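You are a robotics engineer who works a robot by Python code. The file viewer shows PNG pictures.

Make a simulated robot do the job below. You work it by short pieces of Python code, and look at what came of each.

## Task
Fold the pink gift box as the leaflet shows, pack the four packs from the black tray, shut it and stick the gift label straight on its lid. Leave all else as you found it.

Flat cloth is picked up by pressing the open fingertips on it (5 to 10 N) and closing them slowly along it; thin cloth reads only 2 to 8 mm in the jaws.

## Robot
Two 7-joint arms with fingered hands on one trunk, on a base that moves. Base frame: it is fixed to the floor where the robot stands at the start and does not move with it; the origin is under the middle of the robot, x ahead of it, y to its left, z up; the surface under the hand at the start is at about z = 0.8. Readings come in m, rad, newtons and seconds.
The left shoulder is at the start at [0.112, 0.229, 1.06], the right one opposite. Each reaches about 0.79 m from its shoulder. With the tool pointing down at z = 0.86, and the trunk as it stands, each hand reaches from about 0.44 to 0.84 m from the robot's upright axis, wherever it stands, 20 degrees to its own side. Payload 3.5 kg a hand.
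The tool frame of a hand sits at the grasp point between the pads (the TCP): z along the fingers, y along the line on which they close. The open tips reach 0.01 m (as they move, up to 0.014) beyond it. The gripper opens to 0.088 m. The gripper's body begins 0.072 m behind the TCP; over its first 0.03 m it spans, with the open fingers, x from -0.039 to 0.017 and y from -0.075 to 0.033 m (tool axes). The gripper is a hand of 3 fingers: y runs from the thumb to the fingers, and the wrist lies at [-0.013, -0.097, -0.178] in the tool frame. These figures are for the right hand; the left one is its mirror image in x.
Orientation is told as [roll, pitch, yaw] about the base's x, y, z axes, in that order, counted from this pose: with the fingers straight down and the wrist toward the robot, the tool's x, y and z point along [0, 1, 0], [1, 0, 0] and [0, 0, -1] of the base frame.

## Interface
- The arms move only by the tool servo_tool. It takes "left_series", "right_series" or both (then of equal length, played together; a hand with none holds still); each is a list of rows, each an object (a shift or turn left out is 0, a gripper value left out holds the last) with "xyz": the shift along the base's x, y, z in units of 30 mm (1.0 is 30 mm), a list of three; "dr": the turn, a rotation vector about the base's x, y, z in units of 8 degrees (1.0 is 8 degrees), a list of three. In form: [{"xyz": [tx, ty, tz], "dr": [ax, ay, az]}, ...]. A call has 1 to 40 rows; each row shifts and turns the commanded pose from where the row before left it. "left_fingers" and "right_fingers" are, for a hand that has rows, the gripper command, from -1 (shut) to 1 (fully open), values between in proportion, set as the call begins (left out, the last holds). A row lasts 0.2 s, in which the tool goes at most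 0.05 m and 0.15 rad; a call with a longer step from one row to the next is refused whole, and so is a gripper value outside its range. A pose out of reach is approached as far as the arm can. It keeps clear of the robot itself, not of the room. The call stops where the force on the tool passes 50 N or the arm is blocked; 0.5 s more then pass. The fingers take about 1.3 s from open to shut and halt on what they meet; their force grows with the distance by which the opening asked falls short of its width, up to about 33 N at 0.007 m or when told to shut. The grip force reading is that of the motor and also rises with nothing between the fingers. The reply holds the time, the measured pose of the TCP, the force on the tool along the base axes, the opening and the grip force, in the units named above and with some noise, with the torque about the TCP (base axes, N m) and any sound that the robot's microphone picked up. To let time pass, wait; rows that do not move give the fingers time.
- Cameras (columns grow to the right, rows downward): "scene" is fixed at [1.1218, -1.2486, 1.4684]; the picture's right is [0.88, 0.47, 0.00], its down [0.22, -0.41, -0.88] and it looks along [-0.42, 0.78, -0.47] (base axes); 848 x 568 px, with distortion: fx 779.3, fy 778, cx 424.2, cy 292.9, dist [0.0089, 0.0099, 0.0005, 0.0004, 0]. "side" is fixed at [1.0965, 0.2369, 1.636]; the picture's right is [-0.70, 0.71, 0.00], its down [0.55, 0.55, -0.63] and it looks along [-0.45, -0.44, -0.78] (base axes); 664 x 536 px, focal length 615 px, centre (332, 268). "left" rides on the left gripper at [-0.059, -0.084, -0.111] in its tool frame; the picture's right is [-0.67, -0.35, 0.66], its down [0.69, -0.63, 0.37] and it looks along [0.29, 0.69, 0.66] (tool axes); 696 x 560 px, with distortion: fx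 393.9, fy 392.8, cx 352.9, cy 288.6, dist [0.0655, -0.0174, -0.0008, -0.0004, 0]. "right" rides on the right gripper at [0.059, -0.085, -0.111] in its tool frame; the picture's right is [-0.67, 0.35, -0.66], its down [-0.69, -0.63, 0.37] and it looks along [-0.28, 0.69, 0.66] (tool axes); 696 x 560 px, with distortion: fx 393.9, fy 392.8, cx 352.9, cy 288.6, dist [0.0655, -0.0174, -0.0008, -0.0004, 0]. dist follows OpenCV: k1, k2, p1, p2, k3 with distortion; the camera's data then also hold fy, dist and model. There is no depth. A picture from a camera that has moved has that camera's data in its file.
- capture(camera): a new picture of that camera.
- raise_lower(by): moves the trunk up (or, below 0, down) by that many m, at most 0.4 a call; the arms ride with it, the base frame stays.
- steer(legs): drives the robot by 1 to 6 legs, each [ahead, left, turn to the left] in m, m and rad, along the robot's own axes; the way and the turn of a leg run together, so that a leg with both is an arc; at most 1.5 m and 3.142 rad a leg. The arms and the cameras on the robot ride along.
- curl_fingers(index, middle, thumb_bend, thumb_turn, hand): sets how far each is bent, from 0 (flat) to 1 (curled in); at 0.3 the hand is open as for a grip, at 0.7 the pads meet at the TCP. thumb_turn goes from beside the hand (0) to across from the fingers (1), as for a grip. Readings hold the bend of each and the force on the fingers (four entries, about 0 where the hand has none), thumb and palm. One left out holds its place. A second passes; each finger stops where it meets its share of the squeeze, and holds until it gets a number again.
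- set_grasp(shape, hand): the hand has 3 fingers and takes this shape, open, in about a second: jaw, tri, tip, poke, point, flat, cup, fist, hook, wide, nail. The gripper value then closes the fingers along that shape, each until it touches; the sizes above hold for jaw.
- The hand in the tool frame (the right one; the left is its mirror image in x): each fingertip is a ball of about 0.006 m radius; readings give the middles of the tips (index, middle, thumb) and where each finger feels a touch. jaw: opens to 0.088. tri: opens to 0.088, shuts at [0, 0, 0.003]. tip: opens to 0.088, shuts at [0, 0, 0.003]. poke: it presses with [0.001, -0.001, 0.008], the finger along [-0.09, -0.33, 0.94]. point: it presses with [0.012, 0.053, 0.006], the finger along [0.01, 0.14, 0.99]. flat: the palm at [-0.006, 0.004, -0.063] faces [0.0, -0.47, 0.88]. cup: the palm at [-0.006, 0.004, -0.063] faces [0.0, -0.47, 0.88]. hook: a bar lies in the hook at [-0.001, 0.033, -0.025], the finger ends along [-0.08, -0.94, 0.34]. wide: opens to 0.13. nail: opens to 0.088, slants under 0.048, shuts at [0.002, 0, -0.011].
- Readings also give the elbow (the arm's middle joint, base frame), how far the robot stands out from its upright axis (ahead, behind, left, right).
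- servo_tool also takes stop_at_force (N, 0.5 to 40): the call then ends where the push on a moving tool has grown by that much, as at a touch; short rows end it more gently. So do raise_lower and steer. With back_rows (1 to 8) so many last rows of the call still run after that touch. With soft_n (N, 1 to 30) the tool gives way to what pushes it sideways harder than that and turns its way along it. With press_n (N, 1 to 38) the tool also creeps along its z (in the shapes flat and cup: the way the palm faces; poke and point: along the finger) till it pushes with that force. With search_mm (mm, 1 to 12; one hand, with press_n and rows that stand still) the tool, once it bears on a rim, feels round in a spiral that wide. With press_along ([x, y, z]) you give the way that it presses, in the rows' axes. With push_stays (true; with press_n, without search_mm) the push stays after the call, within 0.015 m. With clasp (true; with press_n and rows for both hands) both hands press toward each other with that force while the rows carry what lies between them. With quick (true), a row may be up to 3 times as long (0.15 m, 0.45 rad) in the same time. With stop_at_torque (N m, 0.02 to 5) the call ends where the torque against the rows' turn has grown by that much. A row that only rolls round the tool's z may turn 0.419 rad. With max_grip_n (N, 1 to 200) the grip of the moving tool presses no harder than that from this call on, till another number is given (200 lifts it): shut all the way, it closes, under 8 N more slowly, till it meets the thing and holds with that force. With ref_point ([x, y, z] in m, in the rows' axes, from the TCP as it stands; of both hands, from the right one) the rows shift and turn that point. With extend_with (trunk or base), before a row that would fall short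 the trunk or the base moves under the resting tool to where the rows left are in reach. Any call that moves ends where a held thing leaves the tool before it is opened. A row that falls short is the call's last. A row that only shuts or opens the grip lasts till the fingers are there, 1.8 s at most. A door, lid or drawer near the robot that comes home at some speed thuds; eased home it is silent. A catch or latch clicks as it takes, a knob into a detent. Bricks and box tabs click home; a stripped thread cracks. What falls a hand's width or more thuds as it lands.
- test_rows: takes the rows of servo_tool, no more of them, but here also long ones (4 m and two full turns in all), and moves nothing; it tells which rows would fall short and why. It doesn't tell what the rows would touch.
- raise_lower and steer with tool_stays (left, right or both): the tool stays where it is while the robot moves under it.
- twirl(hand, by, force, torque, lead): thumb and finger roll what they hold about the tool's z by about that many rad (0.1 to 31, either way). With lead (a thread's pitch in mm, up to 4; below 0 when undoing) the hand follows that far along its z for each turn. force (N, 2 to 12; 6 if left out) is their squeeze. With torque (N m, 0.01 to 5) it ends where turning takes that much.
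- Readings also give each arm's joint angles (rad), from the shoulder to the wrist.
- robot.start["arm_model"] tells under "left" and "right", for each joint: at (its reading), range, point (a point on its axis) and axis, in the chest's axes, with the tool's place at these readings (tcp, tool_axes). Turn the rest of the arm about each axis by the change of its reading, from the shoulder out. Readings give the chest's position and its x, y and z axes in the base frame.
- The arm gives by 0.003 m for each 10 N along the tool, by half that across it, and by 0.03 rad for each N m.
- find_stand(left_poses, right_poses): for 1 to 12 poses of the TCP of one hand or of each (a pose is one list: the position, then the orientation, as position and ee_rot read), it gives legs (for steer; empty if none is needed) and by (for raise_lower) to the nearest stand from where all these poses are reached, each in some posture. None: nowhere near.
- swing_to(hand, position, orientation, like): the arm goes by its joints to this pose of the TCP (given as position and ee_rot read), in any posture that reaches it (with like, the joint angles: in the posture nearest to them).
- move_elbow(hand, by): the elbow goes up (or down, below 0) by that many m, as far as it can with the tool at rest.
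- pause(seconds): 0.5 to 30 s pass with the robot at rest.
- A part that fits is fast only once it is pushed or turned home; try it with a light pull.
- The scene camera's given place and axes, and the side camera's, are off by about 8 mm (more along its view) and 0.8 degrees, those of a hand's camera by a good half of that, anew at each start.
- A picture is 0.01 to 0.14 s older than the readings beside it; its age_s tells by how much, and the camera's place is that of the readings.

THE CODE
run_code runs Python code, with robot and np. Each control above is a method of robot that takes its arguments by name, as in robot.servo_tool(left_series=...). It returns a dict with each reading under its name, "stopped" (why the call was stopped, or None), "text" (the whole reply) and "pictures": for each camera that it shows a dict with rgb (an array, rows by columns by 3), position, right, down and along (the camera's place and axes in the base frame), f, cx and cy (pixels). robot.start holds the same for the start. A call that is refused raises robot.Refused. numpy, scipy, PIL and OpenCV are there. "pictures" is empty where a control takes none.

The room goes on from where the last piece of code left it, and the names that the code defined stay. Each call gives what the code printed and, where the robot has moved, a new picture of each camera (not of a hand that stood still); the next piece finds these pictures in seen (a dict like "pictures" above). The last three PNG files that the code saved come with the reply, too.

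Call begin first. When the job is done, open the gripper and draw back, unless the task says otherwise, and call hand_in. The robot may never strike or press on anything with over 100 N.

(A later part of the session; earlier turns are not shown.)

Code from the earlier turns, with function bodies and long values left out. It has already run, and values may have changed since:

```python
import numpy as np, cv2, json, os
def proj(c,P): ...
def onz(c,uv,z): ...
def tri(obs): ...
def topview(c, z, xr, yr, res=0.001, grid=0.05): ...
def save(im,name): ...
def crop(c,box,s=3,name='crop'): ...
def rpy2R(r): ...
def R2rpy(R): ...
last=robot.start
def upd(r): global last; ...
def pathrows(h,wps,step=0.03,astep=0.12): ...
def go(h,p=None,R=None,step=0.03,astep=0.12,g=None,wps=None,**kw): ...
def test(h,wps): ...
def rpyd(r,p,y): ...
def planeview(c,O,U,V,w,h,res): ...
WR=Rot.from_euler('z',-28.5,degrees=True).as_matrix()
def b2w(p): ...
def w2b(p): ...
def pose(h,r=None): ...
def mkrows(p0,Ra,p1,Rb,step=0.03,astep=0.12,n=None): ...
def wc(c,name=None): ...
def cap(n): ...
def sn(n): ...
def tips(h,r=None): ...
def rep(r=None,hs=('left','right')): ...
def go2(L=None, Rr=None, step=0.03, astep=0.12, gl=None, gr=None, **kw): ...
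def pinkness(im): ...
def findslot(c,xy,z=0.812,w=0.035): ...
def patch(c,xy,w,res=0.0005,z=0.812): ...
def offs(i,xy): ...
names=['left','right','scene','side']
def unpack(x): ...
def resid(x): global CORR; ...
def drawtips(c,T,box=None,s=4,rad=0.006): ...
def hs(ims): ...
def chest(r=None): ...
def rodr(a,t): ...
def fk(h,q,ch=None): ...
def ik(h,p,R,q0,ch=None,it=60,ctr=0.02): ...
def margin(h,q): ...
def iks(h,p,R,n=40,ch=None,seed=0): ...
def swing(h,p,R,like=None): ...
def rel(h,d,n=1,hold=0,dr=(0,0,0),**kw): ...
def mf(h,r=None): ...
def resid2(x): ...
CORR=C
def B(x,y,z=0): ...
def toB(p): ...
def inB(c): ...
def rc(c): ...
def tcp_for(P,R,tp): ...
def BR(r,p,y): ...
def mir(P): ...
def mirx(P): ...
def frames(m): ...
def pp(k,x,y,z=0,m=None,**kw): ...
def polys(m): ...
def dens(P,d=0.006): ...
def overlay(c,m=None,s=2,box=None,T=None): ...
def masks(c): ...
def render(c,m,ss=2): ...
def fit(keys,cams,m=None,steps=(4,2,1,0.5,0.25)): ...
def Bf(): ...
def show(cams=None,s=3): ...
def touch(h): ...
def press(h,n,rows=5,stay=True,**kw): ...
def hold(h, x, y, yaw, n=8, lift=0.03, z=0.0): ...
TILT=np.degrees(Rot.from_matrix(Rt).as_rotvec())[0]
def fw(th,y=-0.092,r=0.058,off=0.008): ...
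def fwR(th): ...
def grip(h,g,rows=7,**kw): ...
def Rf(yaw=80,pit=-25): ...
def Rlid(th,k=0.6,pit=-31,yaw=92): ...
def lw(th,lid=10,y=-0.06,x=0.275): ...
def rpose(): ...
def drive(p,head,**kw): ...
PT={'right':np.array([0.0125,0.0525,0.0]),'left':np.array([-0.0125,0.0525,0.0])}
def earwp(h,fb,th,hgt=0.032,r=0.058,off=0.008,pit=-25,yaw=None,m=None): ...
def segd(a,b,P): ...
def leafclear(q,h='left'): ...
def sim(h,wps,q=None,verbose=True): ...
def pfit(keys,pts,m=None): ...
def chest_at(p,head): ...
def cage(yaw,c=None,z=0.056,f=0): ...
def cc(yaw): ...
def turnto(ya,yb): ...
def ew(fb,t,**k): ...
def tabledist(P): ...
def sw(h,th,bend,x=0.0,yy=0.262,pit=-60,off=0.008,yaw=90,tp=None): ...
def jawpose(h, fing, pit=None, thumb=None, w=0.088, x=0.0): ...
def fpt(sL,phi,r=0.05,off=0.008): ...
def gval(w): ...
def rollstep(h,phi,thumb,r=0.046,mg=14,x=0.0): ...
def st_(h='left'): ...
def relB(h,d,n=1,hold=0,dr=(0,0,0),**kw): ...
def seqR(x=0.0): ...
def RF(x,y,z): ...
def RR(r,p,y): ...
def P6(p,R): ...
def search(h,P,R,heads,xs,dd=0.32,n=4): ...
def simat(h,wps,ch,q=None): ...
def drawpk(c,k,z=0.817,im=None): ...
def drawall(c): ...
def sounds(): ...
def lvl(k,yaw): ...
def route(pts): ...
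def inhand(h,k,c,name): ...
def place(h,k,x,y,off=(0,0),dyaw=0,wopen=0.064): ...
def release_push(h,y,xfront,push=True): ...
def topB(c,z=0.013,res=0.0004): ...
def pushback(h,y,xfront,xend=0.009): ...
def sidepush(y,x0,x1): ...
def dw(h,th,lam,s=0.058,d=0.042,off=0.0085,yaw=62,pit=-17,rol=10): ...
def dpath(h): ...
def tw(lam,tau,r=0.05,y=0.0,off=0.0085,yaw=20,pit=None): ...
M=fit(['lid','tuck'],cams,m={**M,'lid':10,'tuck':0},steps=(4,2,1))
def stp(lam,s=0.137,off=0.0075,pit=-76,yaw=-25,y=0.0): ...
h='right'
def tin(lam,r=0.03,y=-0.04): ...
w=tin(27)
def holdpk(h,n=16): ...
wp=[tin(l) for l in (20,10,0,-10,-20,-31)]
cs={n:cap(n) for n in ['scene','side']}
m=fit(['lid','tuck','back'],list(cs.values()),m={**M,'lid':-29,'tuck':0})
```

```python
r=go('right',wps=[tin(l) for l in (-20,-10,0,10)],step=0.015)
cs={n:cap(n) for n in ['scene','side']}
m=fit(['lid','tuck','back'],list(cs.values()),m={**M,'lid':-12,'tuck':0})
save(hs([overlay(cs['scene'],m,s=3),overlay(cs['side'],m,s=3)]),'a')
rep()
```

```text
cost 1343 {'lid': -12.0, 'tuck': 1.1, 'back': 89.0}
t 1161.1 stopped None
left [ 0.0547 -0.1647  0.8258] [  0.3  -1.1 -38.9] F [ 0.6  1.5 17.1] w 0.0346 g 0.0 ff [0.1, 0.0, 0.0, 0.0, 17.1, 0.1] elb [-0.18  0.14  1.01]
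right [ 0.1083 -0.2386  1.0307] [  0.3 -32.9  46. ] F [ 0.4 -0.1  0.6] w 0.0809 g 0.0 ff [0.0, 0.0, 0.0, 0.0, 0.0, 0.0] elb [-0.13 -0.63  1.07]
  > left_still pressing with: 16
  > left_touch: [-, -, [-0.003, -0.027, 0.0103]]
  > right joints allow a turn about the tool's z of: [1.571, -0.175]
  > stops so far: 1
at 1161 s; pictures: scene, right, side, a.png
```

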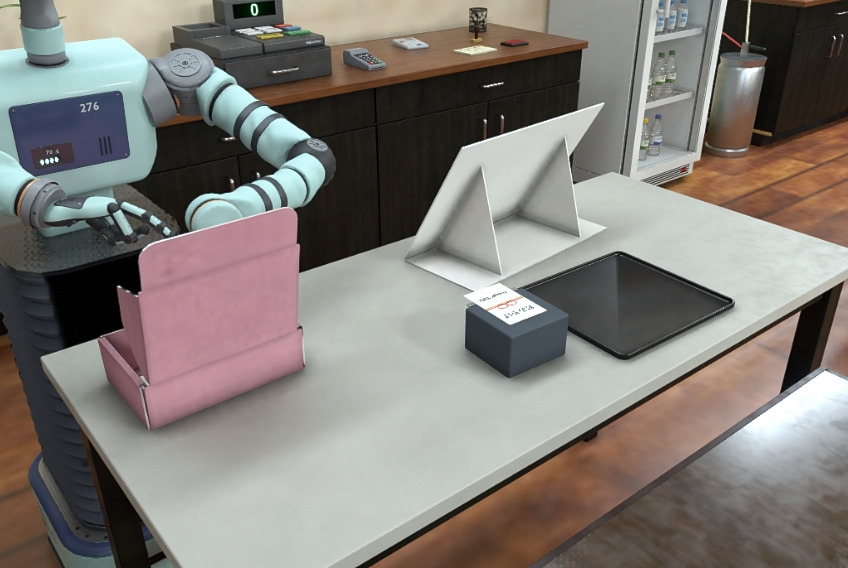

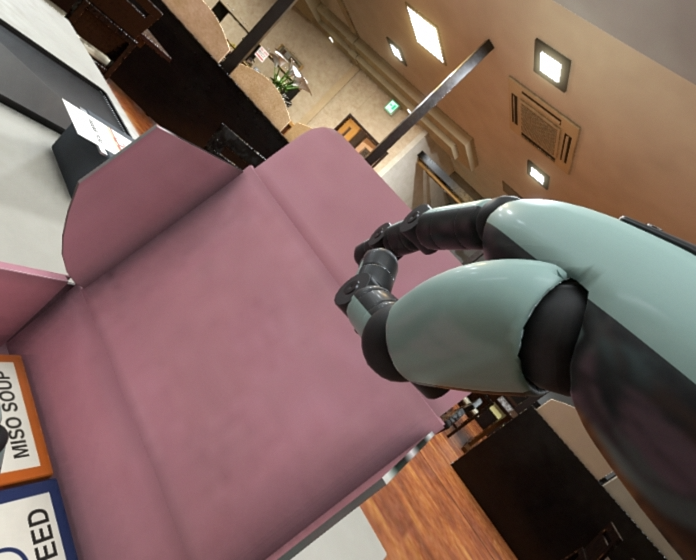

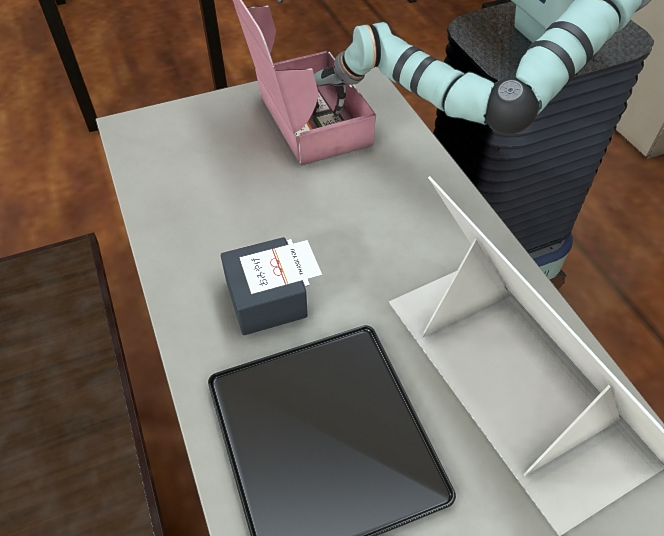

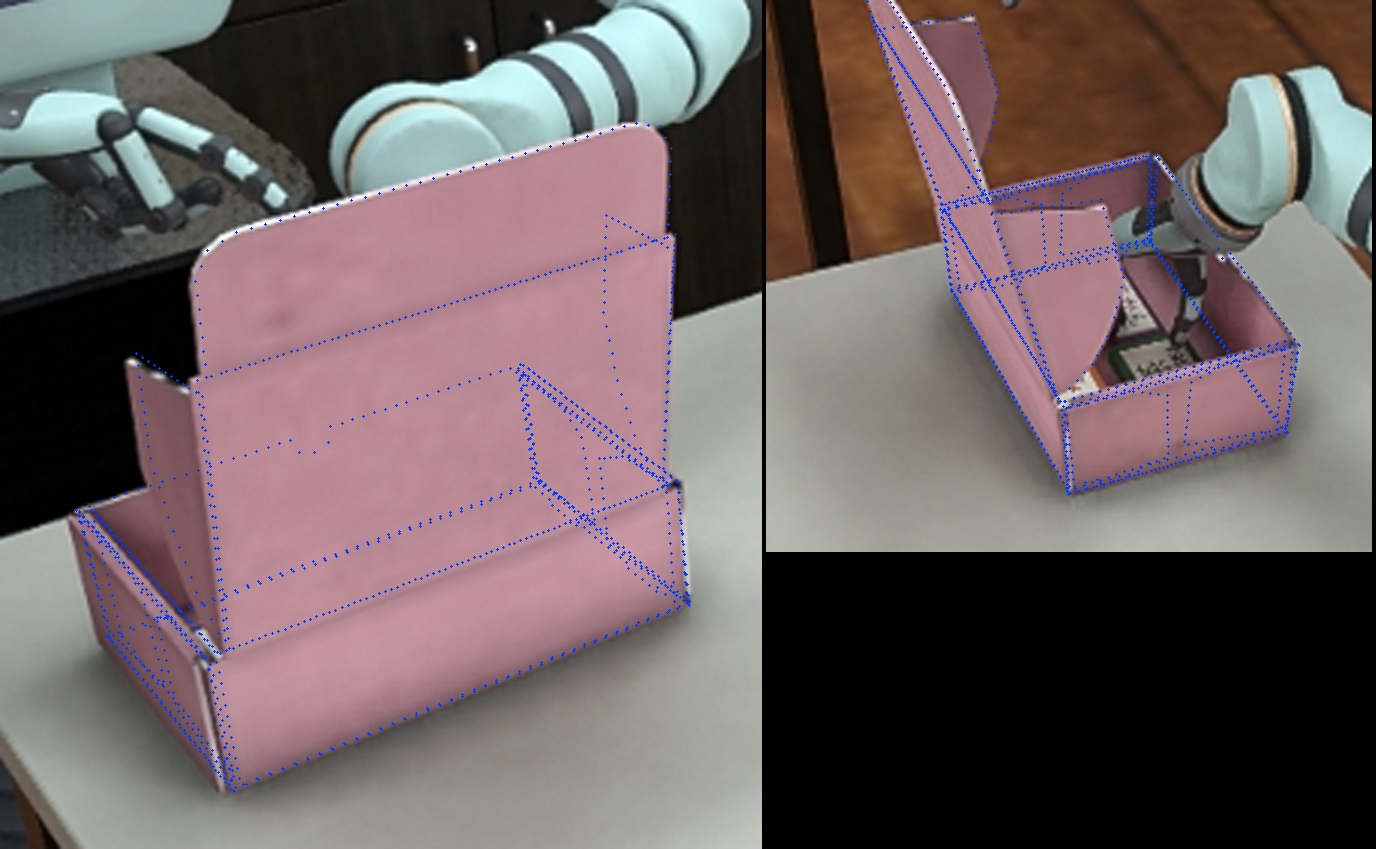

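```python
M['lid']=-12.0; M['tuck']=1.0
print([k for k in last if k.startswith('right')])
p,R=pose('right'); print(((tips('right')-p)@R).round(4), last.get('right_finger bends'))
print(last['text'])
R0=BR(0,8,20)
wpA=[(tcp_for(B(0.05,-0.02,0.32),BR(0,-15,30),PT['right']),BR(0,-15,30)),(tcp_for(B(0.15,0,0.32),R0,PT['right']),R0),tw(-12,0,off=0.02)]
wpC=[tw(-12,0),tw(-3,6),tw(5,12),tw(5,30),tw(5,50),tw(5,70),tw(5,95)]
simat('right',wpA+wpC,chest())
print()
simat('left',[(B(-0.025,0,0.1),pose('left')[1]),(B(-0.09,0.04,0.15),BR(0,-20,-35)),stp(5,off=0.08,pit=-66),stp(5,pit=-66),stp(5,s=0.10,pit=-72)],chest())
```

```text
['right_position', 'right_ee_rot', 'right_wrist_force', 'right_ft_torque', 'right_gripper_width', 'right_gripper_force', 'right_shape', 'right_bend', 'right_finger forces', 'right_fingertips', 'right_joint angles', 'right_elbow', "right joints allow a turn about the tool's z of"]
[[ 0.0116  0.0535 -0.0003]
 [-0.0078 -0.0062 -0.0479]
 [ 0.0152  0.0262 -0.0233]] None
time: 1161.1
left_position: [0.3345, -0.5309, 0.8258]
left_ee_rot: [0.005, -0.02, -1.177]
left_wrist_force: [1.2, 1.0, 17.1]
left_still pressing with: 16
left_ft_torque: [0.43, 0.22, -0.02]
left_gripper_width: 0.0346
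left_gripper_force: 0.0
left_shape: jaw
left_bend: [0.55, 0.54, 0.54, 1.0]
left_finger forces: [0.1, 0.0, 0.0, 0.0, 17.1, 0.1]
left_fingertips: [[-0.0048, 0.0237, 0.0034], [0.009, 0.0226, 0.0035], [0.0008, -0.0238, 0.0028]]
left_touch: [-, -, [-0.003, -0.027, 0.0103]]
left_joint angles: [1.175, 0.641, -1.068, 1.667, 1.194, -1.169, 0.796]
left_elbow: [0.2799, -0.1496, 1.0079]
right_position: [0.3463, -0.6214, 1.0307]
right_ee_rot: [0.006, -0.575, 0.306]
right_wrist_force: [0.3, -0.3, 0.6]
right_ft_torque: [-0.01, 0.04, -0.03]
right_gripper_width: 0.0809
right_gripper_force: 0.0
right_shape: point
right_bend: [0.29, 1.0, 0.98, 0.87]
right_finger forces: [0.0, 0.0, 0.0, 0.0, 0.0, 0.0]
right_fingertips: [[0.0116, 0.0535, -0.0003], [-0.0078, -0.0062, -0.0479], [0.0152, 0.0262, -0.0233]]
right_joint angles: [1.176, 1.037, -0.81, 1.963, 1.037, -0.792, 0.857]
right_elbow: [-0.0509, -0.8507, 1.0708]
right joints allow a turn about the tool's z of: [1.571, -0.175]
trunk travel left (down, up): [-0.201, 0.253]
robot x, y, heading: [-0.1644, -0.3292, -0.394]
stands out: [0.619, 0.264, 0.405, 0.508]
chest position: [-0.1407, -0.3394, 1.1226]
chest axes: [[0.9097, -0.3778, -0.1725], [0.3837, 0.9235, 0.0006], [0.1591, -0.0667, 0.985]]
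stops so far: 1
[ 1.74  0.93 -1.02  1.48  2.   -1.35  0.35] e0.000 d0.473 elb [-0.09 -0.55  1.19] wr [ 0.06 -0.33  1.29] leaf 0.513 zmin 1.10
[ 2.04  0.43 -1.25  0.59  2.06 -1.64  0.76] e0.000 d0.579 elb [-0.09 -0.38  1.24] wr [ 0.13 -0.22  1.32] leaf 0.480 zmin 1.20
[ 2.    0.26 -1.22  0.13  2.33 -1.74  0.06] e0.025 d0.590 elb [-0.1  -0.34  1.21] wr [ 0.17 -0.26  1.27] leaf 0.482 zmin 1.21
[ 2.02  0.29 -1.42  0.2   2.52 -1.74  0.09] e0.016 d0.590 elb [-0.09 -0.35  1.21] wr [ 0.17 -0.26  1.28] leaf 0.494 zmin 1.21
[ 2.03  0.5  -1.46  0.63  2.52 -1.66  0.28] e0.000 d0.576 elb [-0.09 -0.41  1.23] wr [ 0.15 -0.25  1.29] leaf 0.489 zmin 1.21
[ 2.04  0.68 -1.49  1.02  2.45 -1.53  0.42] e0.000 d0.540 elb [-0.09 -0.46  1.25] wr [ 0.11 -0.26  1.29] leaf 0.487 zmin 1.23
[ 2.04  0.78 -1.5   1.23  2.35 -1.4   0.47] e0.000 d0.513 elb [-0.09 -0.49  1.25] wr [ 0.09 -0.26  1.28] leaf 0.487 zmin 1.25
[ 2.01  0.91 -1.51  1.54  2.07 -1.14  0.57] e0.000 d0.462 elb [-0.1  -0.53  1.25] wr [ 0.04 -0.28  1.25] leaf 0.487 zmin 1.25
[ 1.98  0.99 -1.54  1.74  1.78 -0.96  0.72] e0.000 d0.423 elb [-0.11 -0.55  1.24] wr [ 0.01 -0.29  1.22] leaf 0.486 zmin 1.24
[ 1.89  1.03 -1.54  1.9   1.36 -0.84  0.95] e0.000 d0.388 elb [-0.11 -0.57  1.22] wr [-0.01 -0.3   1.18] leaf 0.486 zmin 1.22

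[ 1.4   0.6  -1.08  1.67  1.42 -1.67  1.5 ] e0.000 d0.437 elb [-0.14  0.12  1.06] wr [-0.01 -0.14  1.09] leaf 0.170 zmin 1.01
[ 1.29  0.85 -1.02  2.25  1.2  -1.8   2.03] e0.000 d0.306 elb [-0.18  0.19  1.06] wr [-0.14 -0.09  1.11] leaf 0.169 zmin 1.06
[ 1.03  0.66 -1.21  2.12 -0.09 -1.63  2.4 ] e0.000 d0.338 elb [-0.21  0.16  0.97] wr [-0.15 -0.12  0.98] leaf 0.162 zmin 0.97
[ 1.15  0.66 -1.21  1.88 -0.09 -1.41  2.43] e0.000 d0.393 elb [-0.18  0.16  1.  ] wr [-0.08 -0.11  0.98] leaf 0.165 zmin 0.97
[ 1.09  0.6  -1.27  1.73 -0.37 -1.36  2.61] e0.000 d0.425 elb [-0.19  0.14  0.97] wr [-0.08 -0.11  0.92] leaf 0.167 zmin 0.97
at 1161 s; pictures: none, as the robot has not moved
```

```python
go('right',pose('right')[0]+Bf()[1]@np.array([-0.06,-0.04,0.05]),None)
Rl=pose('left')[1]
go('left',wps=[(B(-0.025,0,0.05),Rl),(B(-0.025,0,0.10),Rl),(B(-0.07,0.05,0.15),BR(0,-20,-35))],step=0.02)
grip('left',1,7)
upd(robot.set_grasp(shape='point',hand='left'))
r=upd(robot.steer(legs=[[0.04,0,0]])); rep(); print(rpose())
simat('right',wpA+wpC,chest())
print()
simat('left',[stp(5,off=0.08,pit=-66),stp(5,pit=-66),stp(5,s=0.10,pit=-72)],chest())
```

```text
t 1174.6 stopped None
left [ 0.0441 -0.1171  0.9466] [ -0.1 -20.4 -28.8] F [0.4 0.5 0.1] w 0.0 g 0.1 ff [0.0, 0.0, 0.0, 0.0, 0.0, 0.0] elb [-0.19  0.23  1.02]
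right [ 0.0955 -0.2798  1.0779] [  0.2 -32.8  46.2] F [-0.2 -0.1  1.2] w 0.0809 g 0.1 ff [0.0, 0.1, 0.1, 0.1, 0.0, 0.1] elb [-0.14 -0.68  1.12]
  > stops so far: 1
(array([-0.4379, -0.2254]), np.float64(5.925462871845564))
[ 1.72  1.   -0.97  1.68  1.98 -1.38  0.49] e0.000 d0.436 elb [-0.06 -0.57  1.19] wr [ 0.06 -0.33  1.29] leaf 0.513 zmin 1.13
[ 2.01  0.62 -1.25  1.01  2.06 -1.66  1.01] e0.000 d0.542 elb [-0.05 -0.44  1.24] wr [ 0.13 -0.22  1.32] leaf 0.480 zmin 1.20
[ 1.93  0.43 -1.1   0.55  2.23 -1.8   0.32] e0.000 d0.581 elb [-0.04 -0.39  1.2 ] wr [ 0.2  -0.25  1.28] leaf 0.482 zmin 1.20
[ 1.91  0.5  -1.1   0.7   2.24 -1.8   0.4 ] e0.000 d0.571 elb [-0.04 -0.41  1.2 ] wr [ 0.19 -0.25  1.28] leaf 0.493 zmin 1.20
[ 1.88  0.65 -1.12  1.04  2.25 -1.78  0.59] e0.000 d0.538 elb [-0.04 -0.46  1.21] wr [ 0.15 -0.25  1.29] leaf 0.489 zmin 1.20
[ 1.86  0.75 -1.12  1.29  2.24 -1.73  0.71] e0.000 d0.503 elb [-0.04 -0.49  1.21] wr [ 0.11 -0.26  1.29] leaf 0.487 zmin 1.21
[ 1.82  0.82 -1.11  1.46  2.16 -1.66  0.77] e0.000 d0.476 elb [-0.04 -0.51  1.2 ] wr [ 0.09 -0.26  1.28] leaf 0.487 zmin 1.20
[ 1.73  0.92 -1.07  1.73  1.92 -1.49  0.85] e0.000 d0.425 elb [-0.05 -0.54  1.19] wr [ 0.04 -0.28  1.25] leaf 0.487 zmin 1.19
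[ 1.64  0.97 -1.05  1.91  1.69 -1.37  0.92] e0.000 d0.386 elb [-0.06 -0.57  1.17] wr [ 0.01 -0.29  1.22] leaf 0.486 zmin 1.17
[ 1.51  1.   -1.04  2.06  1.38 -1.27  1.01] e0.000 d0.351 elb [-0.06 -0.58  1.14] wr [-0.01 -0.3   1.18] leaf 0.486 zmin 1.14

[ 0.62  0.43 -0.9   2.23 -0.32 -1.39  1.89] e0.000 d0.312 elb [-0.25  0.13  0.87] wr [-0.15 -0.12  0.98] leaf 0.134 zmin 0.87
[ 0.76  0.45 -0.82  2.01 -0.26 -1.25  1.91] e0.000 d0.363 elb [-0.21  0.13  0.89] wr [-0.08 -0.11  0.98] leaf 0.166 zmin 0.87
[ 0.7   0.44 -0.89  1.87 -0.6  -1.1   2.14] e0.000 d0.396 elb [-0.23  0.13  0.88] wr [-0.08 -0.11  0.92] leaf 0.166 zmin 0.88
at 1175 s; pictures: scene, right, left, side
```

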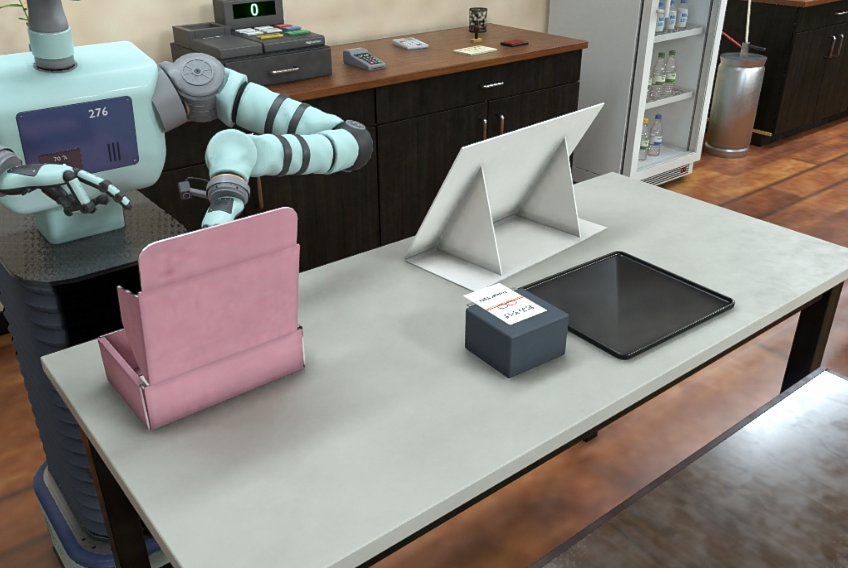

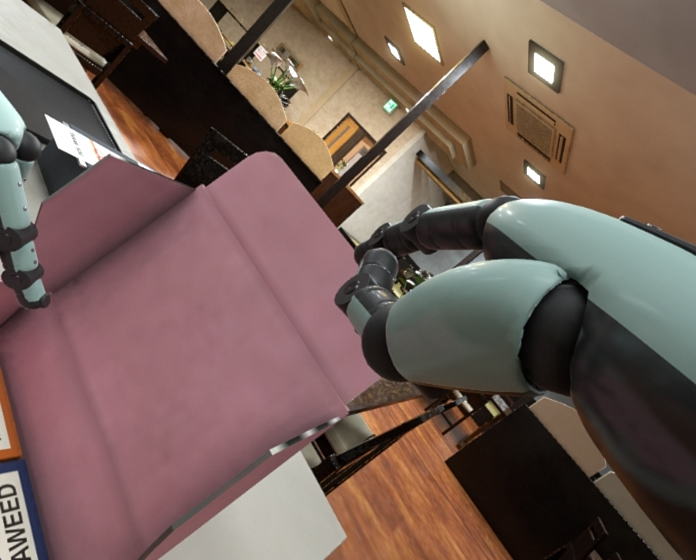

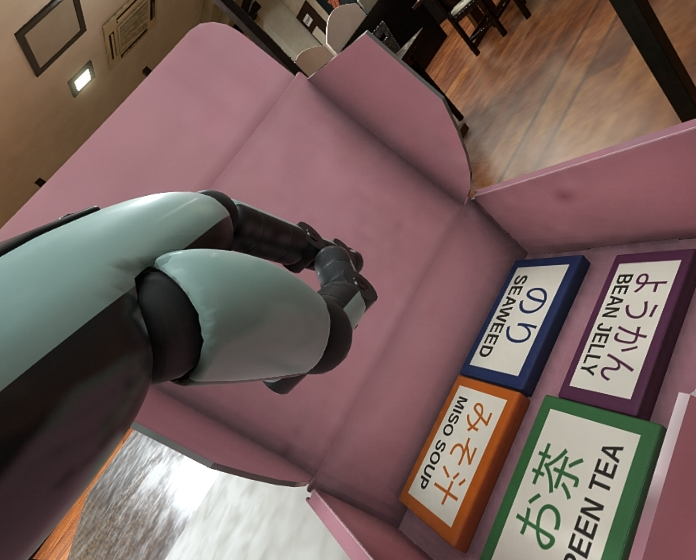

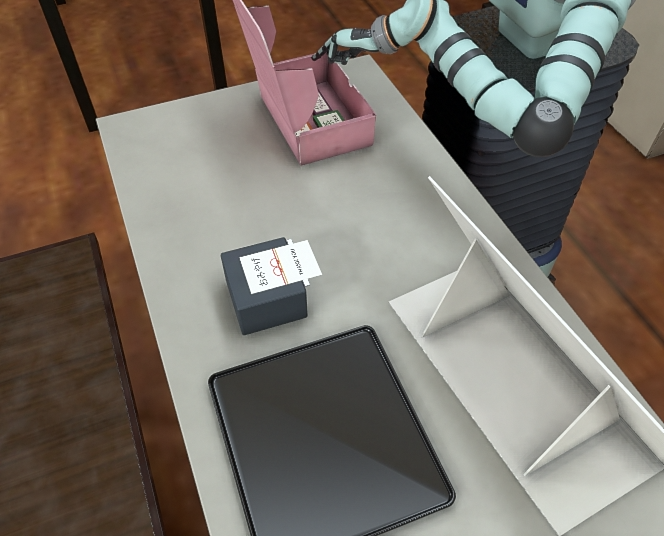

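```python
r=go('right',wps=[wpA[0],wpA[1],tw(-12,0,r=0.053,off=0.018,pit=6)],step=0.02); rep(hs=['right']); print(toB(tips('right')).round(4))
r=go('left',wps=[stp(5,off=0.09,pit=-45),stp(5,off=0.06,pit=-66),stp(5,pit=-66)],step=0.02); rep(hs=['left']); print(toB(tips('left')).round(4))
cs={n:cap(n) for n in ['scene','side']}
save(hs([overlay(cs['scene'],s=3),overlay(cs['side'],s=3)]),'a')
```

```text
t 1178.0 stopped None
right [ 0.2058 -0.1944  1.0871] [-0.2  5.9 26.1] F [ 0.5 -0.5  0.4] w 0.0809 g 0.0 ff [0.0, 0.1, 0.0, 0.1, 0.0, 0.0] elb [-0.03 -0.45  1.19]
  > right joints allow a turn about the tool's z of: [1.222, -0.873]
  > stops so far: 1
[[ 0.1477  0.0013  0.2715]
 [ 0.1308 -0.0478  0.3308]
 [ 0.1312 -0.0123  0.3003]]
t 1181.4 stopped None
left [ 0.117  -0.1593  0.9677] [ -0.6 -66.2 -18. ] F [-0.1 -0.2 -0.5] w 0.0 g 0.1 ff [0.0, 0.0, 0.1, 0.0, 0.0, 0.0] elb [-0.2   0.17  0.93]
  > left joints allow a turn about the tool's z of: [3.491, -1.222]
  > stops so far: 1
[[ 0.0654 -0.001   0.2043]
 [-0.0023  0.0259  0.1804]
 [ 0.0327  0.0025  0.2005]]
at 1181 s; pictures: scene, right, left, side, a.png
```

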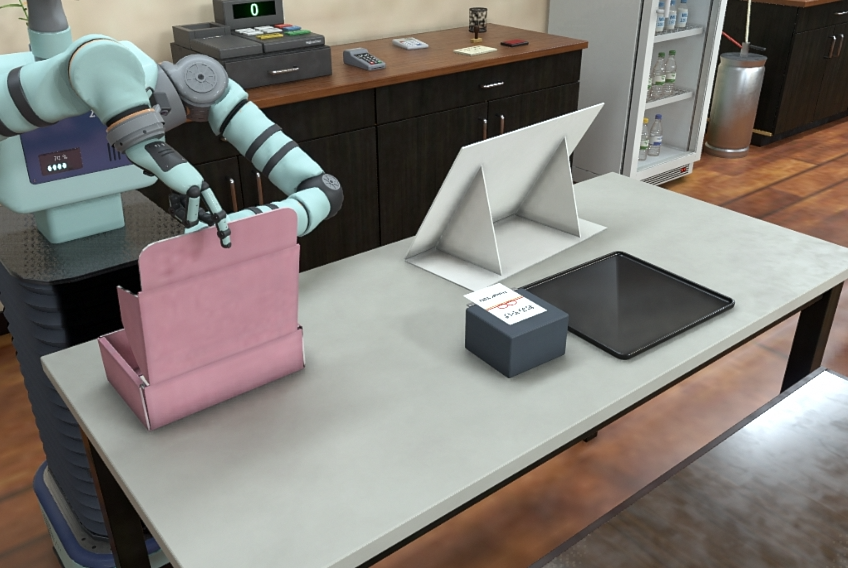

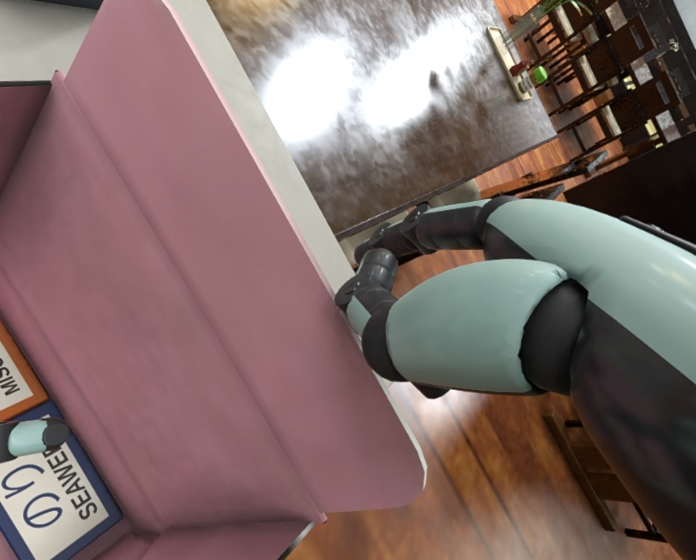

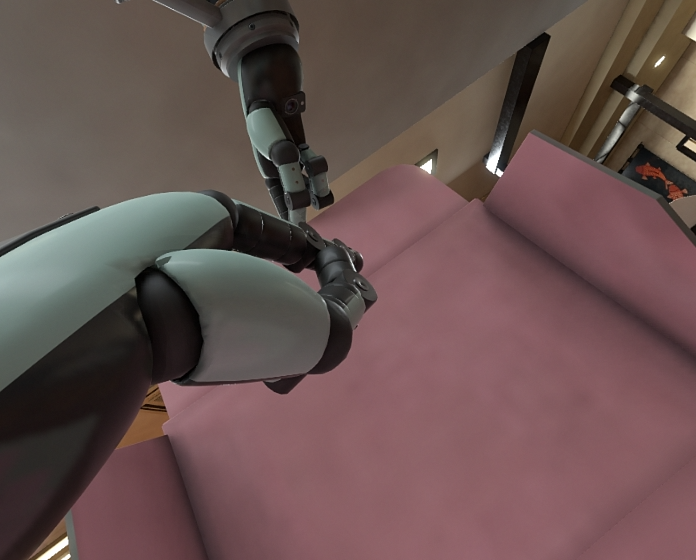

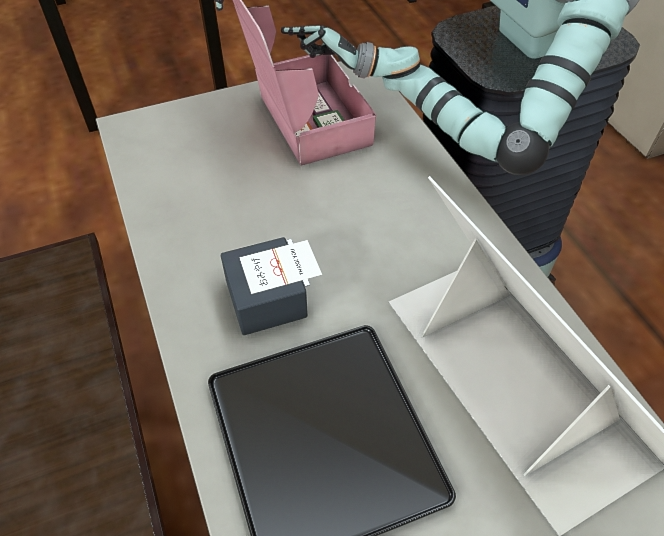

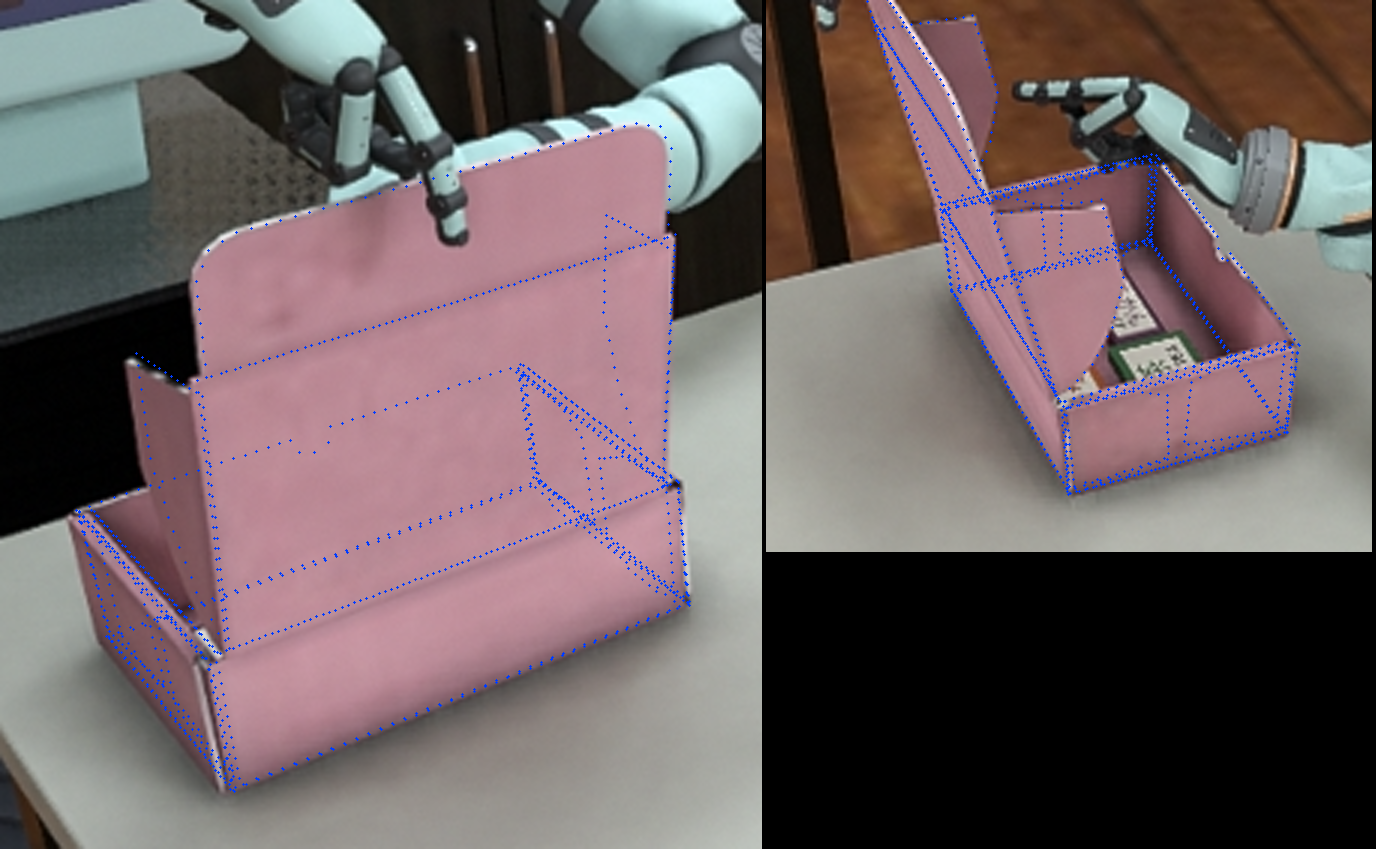

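```python
go('left',*stp(0,pit=-66),step=0.01)
def st2(tag=''):
    print(tag,'R',toB(tips('right'))[0].round(4),np.round(last['right_finger forces'],1)[[0,1,4,5]],(np.array(last['right_wrist_force'])@WR@Bf()[1]).round(1),'| L',toB(tips('left'))[0].round(4),np.round(last['left_finger forces'],1)[[0,1,4,5]],(np.array(last['left_wrist_force'])@WR@Bf()[1]).round(1),last['stopped'])
for a in [(-12,0),(-6,3),(0,7),(0,17),(0,27),(0,37)]:
    r=go('right',*tw(*a,r=0.053),step=0.008,astep=0.06); st2(a)
    if r['stopped']: break
cs={n:cap(n) for n in ['scene','side']}
m=fit(['x','y','yaw','lid','tuck'],list(cs.values()),m={**M,'lid':0,'tuck':35})
save(hs([overlay(cs['scene'],m,s=3),overlay(cs['side'],m,s=3)]),'a')
```

```text
(-12, 0) R [ 0.1357 -0.0009  0.276 ] [0. 0. 0. 0.] [ 0.2 -0.  -0.8] | L [0.0756 0.0002 0.2074] [0.  0.  0.1 0. ] [-0.2  0.9 -0.1] None
(-6, 3) R [ 0.1122 -0.0001  0.2797] [0. 0. 0. 0.] [ 0.3  0.2 -0.6] | L [0.0756 0.0002 0.2073] [0.  0.1 0.1 0.1] [-0.7  0.4  0.1] None
(0, 7) R [0.0891 0.001  0.2808] [0.3 0.  0.  0.1] [ 0.7 -0.8  1.3] | L [0.0757 0.0002 0.2073] [0. 0. 0. 0.] [-0.1 -0.  -0.4] None
(0, 17) R [ 0.0789 -0.      0.2815] [0.3 0.1 0.  0. ] [ 0.6  0.1 -0.4] | L [0.0757 0.0001 0.2074] [0.  0.1 0.1 0.1] [-0.5  0.4  0.4] None
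(0, 27) R [ 0.0699 -0.0021  0.2788] [0.6 0.  0.  0.1] [0.7 0.3 0.3] | L [0.0757 0.0001 0.2074] [0.  0.1 0.  0.1] [-0.6  0.2  0.2] None
(0, 37) R [0.0628 0.0011 0.2753] [0.4 0.1 0.  0. ] [ 0.7 -0.8  0. ] | L [0.0759 0.0002 0.2072] [0.  0.1 0.  0. ] [ 0.7  0.4 -0.3] None
cost 927 {'x': 0.0838, 'y': -0.165, 'yaw': 6.2, 'lid': 3.0, 'tuck': 5.8}
at 1189 s; pictures: scene, right, left, side, a.png
```

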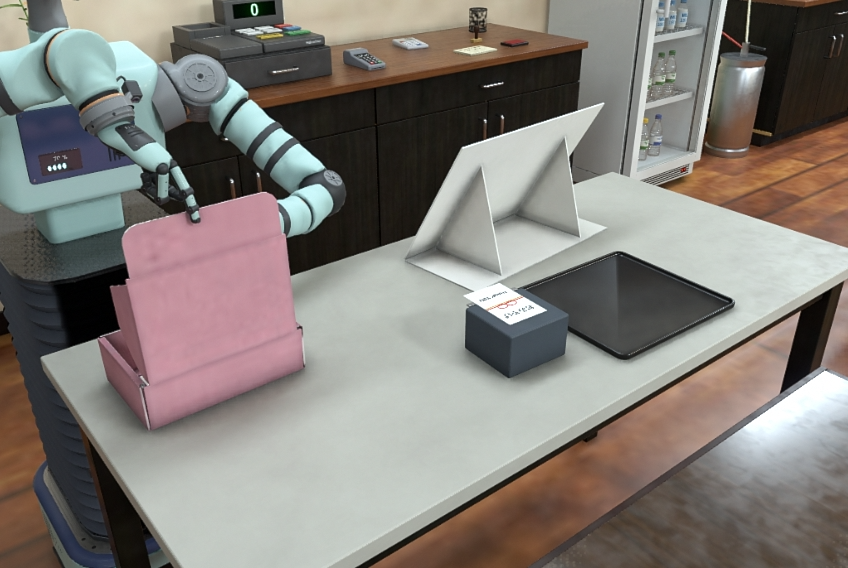

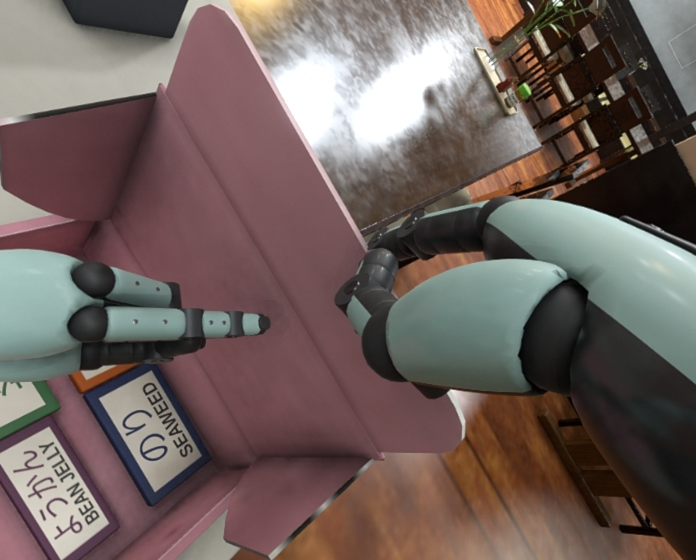

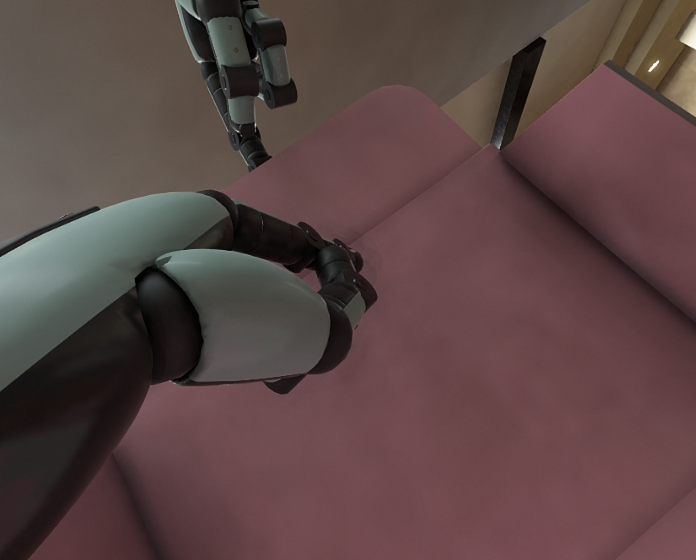

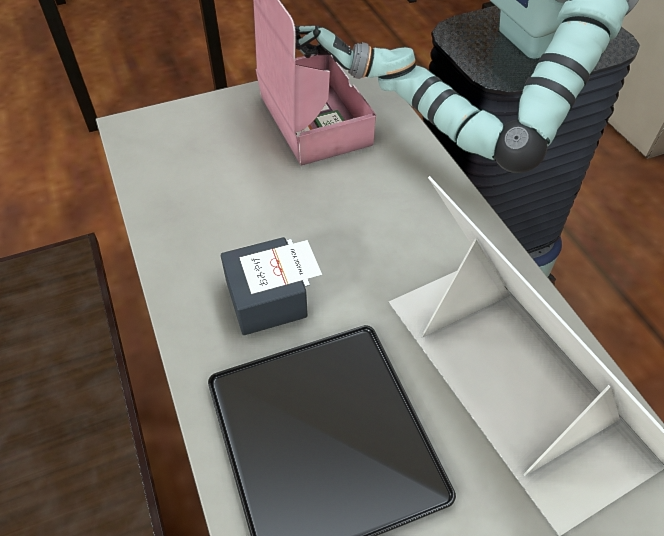

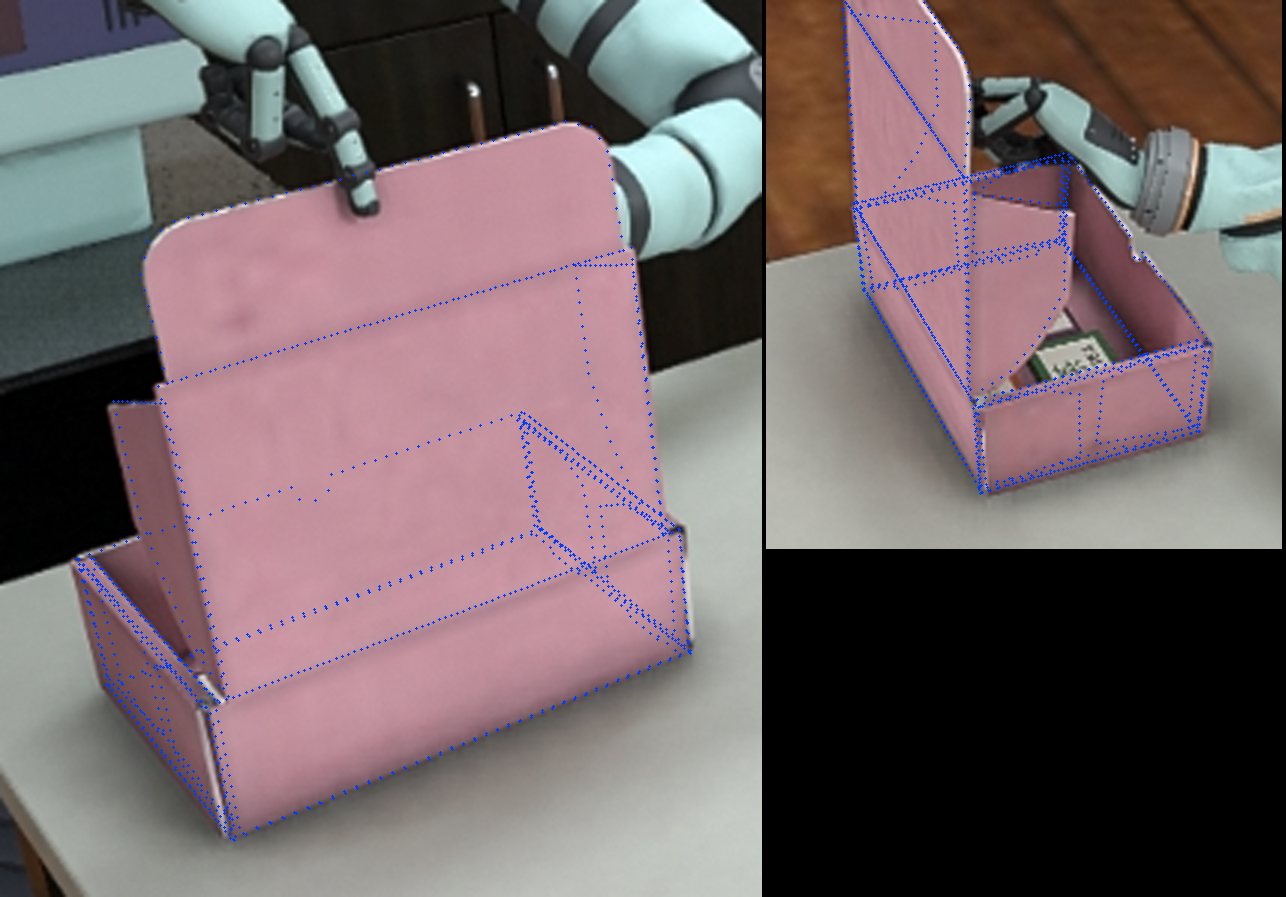

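```python
cs={n:cap(n) for n in ['scene','side','left','right']}
ims=[]
for n in ['scene','side','left','right']:
    c=dict(cs[n]); c['rgb']=c['rgb'].copy()
    for h in ['left','right']:
        for t in tips(h):
            u=proj(c,t[None])[0]
            if abs(u).max()<3000: cv2.circle(c['rgb'],(int(round(u[0])),int(round(u[1]))),1 if n in('scene','side') else 3,(255,255,0),-1)
    ims.append(overlay(c,m,s=3 if n in('scene','side') else 1))
save(hs(ims[:2]),'a'); save(hs(ims[2:]),'b')
print(touch('right'))
```

```text
[[0.0577, -0.0021, 0.2848], None, None]
at 1189 s; pictures: a.png, b.png
```

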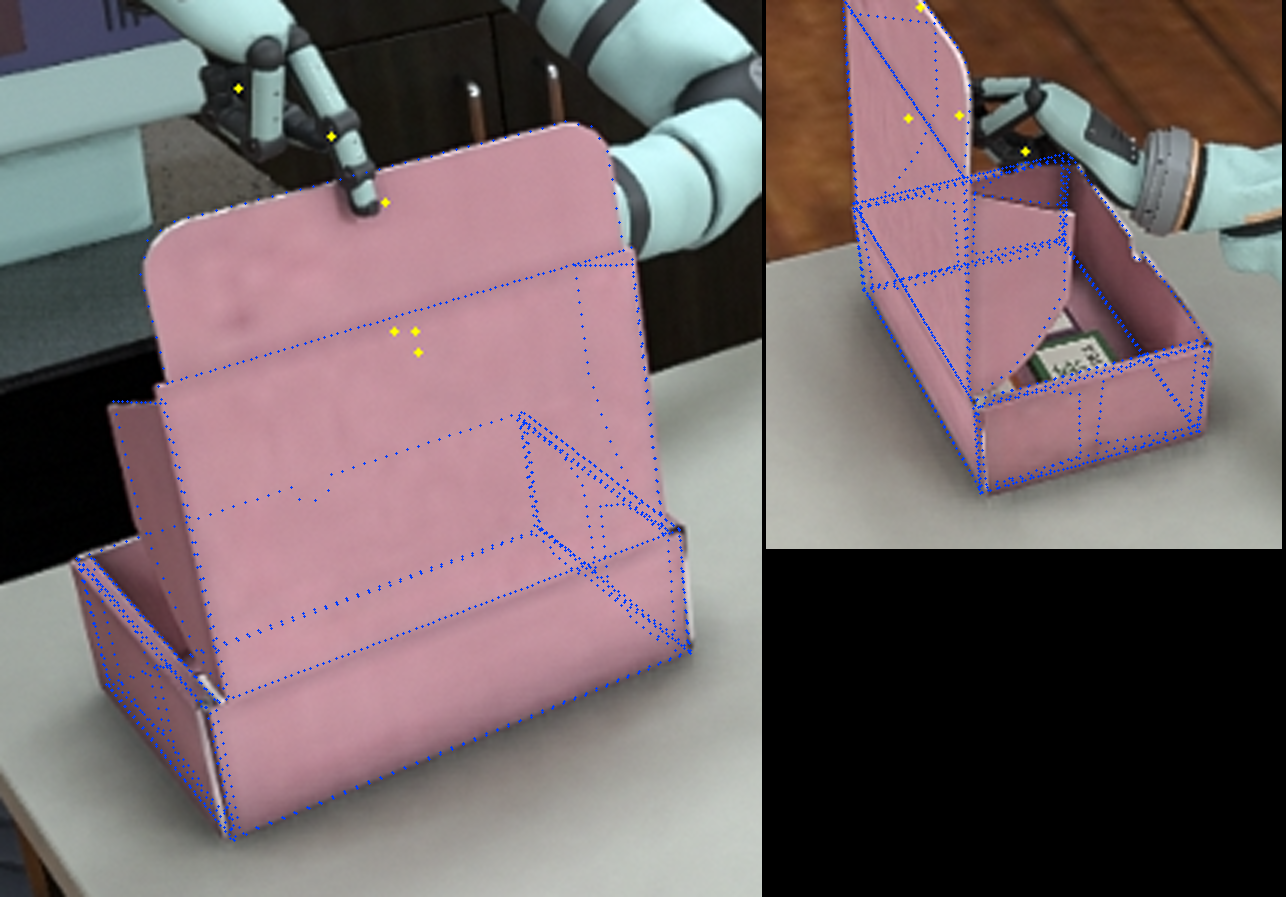

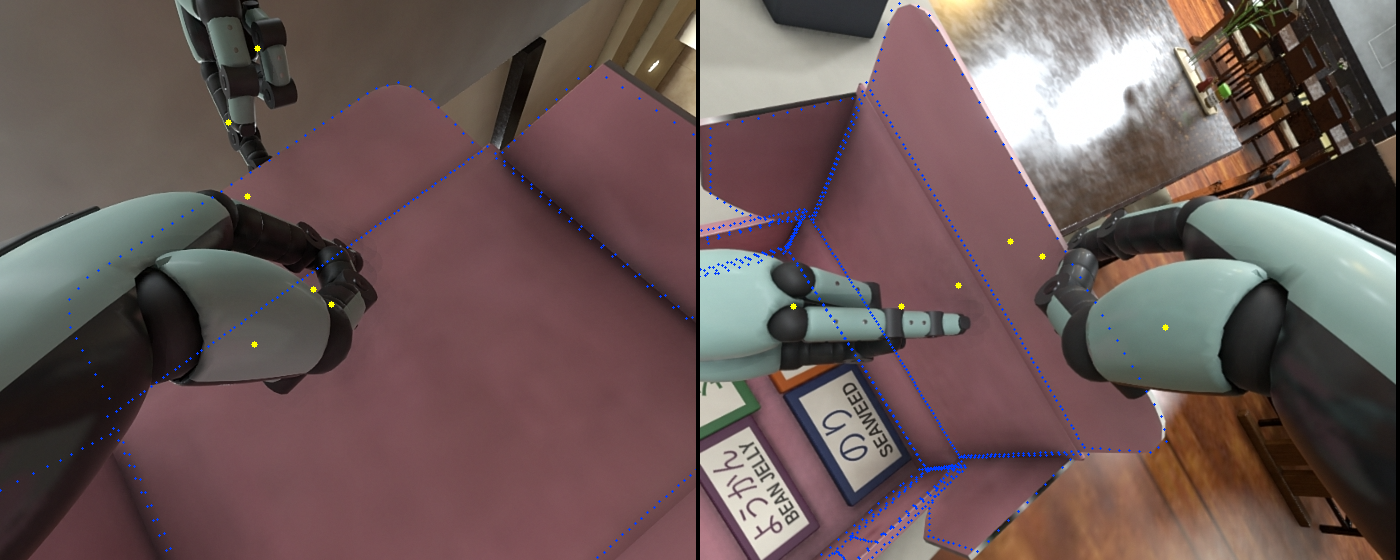

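```python
old=dict(last)
r=robot.capture(camera='right')
for k in ['time','right_position','right_ee_rot','left_position','left_ee_rot','robot x, y, heading','chest position','right_fingertips','left_fingertips']:
    print(k,old.get(k),r.get(k))
print(r['pictures']['right']['position'],cs['right']['raw']['position'])
p,R=pose('right'); print(p+R@[0.059,-0.085,-0.111], cs['right']['position'], CORR)
```

```text
time 1188.6 None
right_position [0.3744, -0.5962, 1.089] None
right_ee_rot [0.003, 0.054, -0.043] None
left_position [0.4023, -0.5582, 0.9705] None
left_ee_rot [0.009, -1.156, -0.838] None
robot x, y, heading [-0.1276, -0.349, -0.394] None
chest position [-0.1019, -0.3557, 1.1219] None
right_fingertips [[0.0111, 0.0528, 0.0002], [-0.0078, -0.0062, -0.0479], [0.0152, 0.0262, -0.0233]] None
left_fingertips [[-0.011, 0.0491, 0.0018], [0.0082, -0.006, -0.0479], [-0.0133, 0.0264, -0.0222]] None
[ 0.2966 -0.5346  1.2037] [ 0.2966 -0.5346  1.2037]
[ 0.0384 -0.2187  1.2154] [ 0.0313 -0.1857  1.1993] {'left': array([-0.0044,  0.0025,  0.0083, -0.0035,  0.0035,  0.0001]), 'right': array([ 0.0022, -0.0012,  0.0089,  0.0043, -0.0037,  0.0003]), 'scene': array([ 0.0007,  0.0005, -0.0131,  0.0014,  0.0054, -0.0004]), 'side': array([ 0.0015,  0.0005, -0.0054,  0.0076, -0.0026, -0.0019])}
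at 1189 s; pictures: none, as the robot has not moved
```

```python
print(R0)
# list globals used by my helper functions that are plain data
import types
used={}
for n_,f_ in list(globals().items()):
    if isinstance(f_,types.FunctionType) and f_.__globals__ is globals():
        def names(co):
            s=set(co.co_names)
            for k in co.co_consts:
                if isinstance(k,types.CodeType): s|=names(k)
            return s
        for g_ in names(f_.__code__):
            if g_ in globals() and not callable(globals()[g_]) and not isinstance(globals()[g_],types.ModuleType): used.setdefault(g_,[]).append(n_)
print({k:v[:4] for k,v in used.items()})
```

```text
[[-0.4415  0.8885 -0.1249]
 [ 0.8973  0.4372 -0.0614]
 [ 0.     -0.1392 -0.9903]]
{'T': ['proj', 'R2rpy', 'pose', 'mkrows'], 'R0': ['rpy2R', 'R2rpy'], 'last': ['upd', 'pose', 'rep', 'tips'], 'WR': ['pose', 'rep', 'mkrows', 'b2w'], 'strip': ['rep'], 'robot': ['rep', 'go', 'test', 'cap'], 'WO': ['b2w', 'w2b'], 'CORR': ['wc', 'resid'], 'seen': ['sn'], 'obs': ['offs', 'resid'], 'allv': ['offs', 'unpack', 'resid'], 'slots0': ['offs'], 'X0': ['resid'], '_AM': ['fk', 'ik', 'margin', 'iks'], 'M': ['pp', 'Bf', 'overlay', 'fit'], 'ZB': ['Bf', 'hold', 'cage'], 'PAN': ['frames', 'polys', 'overlay', 'render'], 'roll': ['dens'], 'DP': ['overlay', 'render'], 'TILT': ['hold', 'holdpk'], 'FT': ['lw'], 'PT': ['earwp', 'sw', 'dw', 'tw'], 'LP': ['leafclear', 'search', 'simat'], 'x': ['pfit'], 'Pv': ['cc'], 'y0': ['turnto'], 'PK': ['drawpk', 'drawall'], 'Rpk': ['lvl', 'inhand', 'place'], 'zpk': ['inhand', 'place'], 'h': ['sidepush'], 'R': ['sidepush']}
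at 1189 s; pictures: none, as the robot has not moved
```

```python
R0=np.array([[0,1,0],[1,0,0],[0,0,-1.]])
p,R=pose('right'); print(p+R@[0.059,-0.085,-0.111], b2w(cs['right']['raw']['position']))
st2('now'); print(touch('right'))
print(tw(3,6,r=0.053)[0]+tw(3,6,r=0.053)[1]@PT['right']-tips('right')[0], toB(pp('tuck',0.31+0.053,0,-0.0085,lid=3,tuck=6)), toB(pp('lid',0.155+0.137,0,0.0075,lid=3)))
m=fit(['x','y','yaw','lid','tuck'],list(cs.values()),m={**M,'lid':3,'tuck':6})
```

```text
[ 0.0243 -0.185   1.2046] [ 0.0232 -0.1861  1.2037]
now R [ 0.0807 -0.0158  0.282 ] [0.4 0.1 0.  0. ] [ 0.7 -0.8  0. ] | L [ 0.0609 -0.0176  0.2107] [0.  0.1 0.  0. ] [ 0.7  0.4 -0.3] None
[[0.0736, -0.0166, 0.2906], None, None]
[-0.0055  0.0153 -0.0006] [ 0.0769 -0.      0.2814] [0.069  0.     0.2096]
cost 5296 {'x': 0.0815, 'y': -0.165, 'yaw': 6.0, 'lid': 3.0, 'tuck': 2.6}
at 1189 s; pictures: none, as the robot has not moved
```

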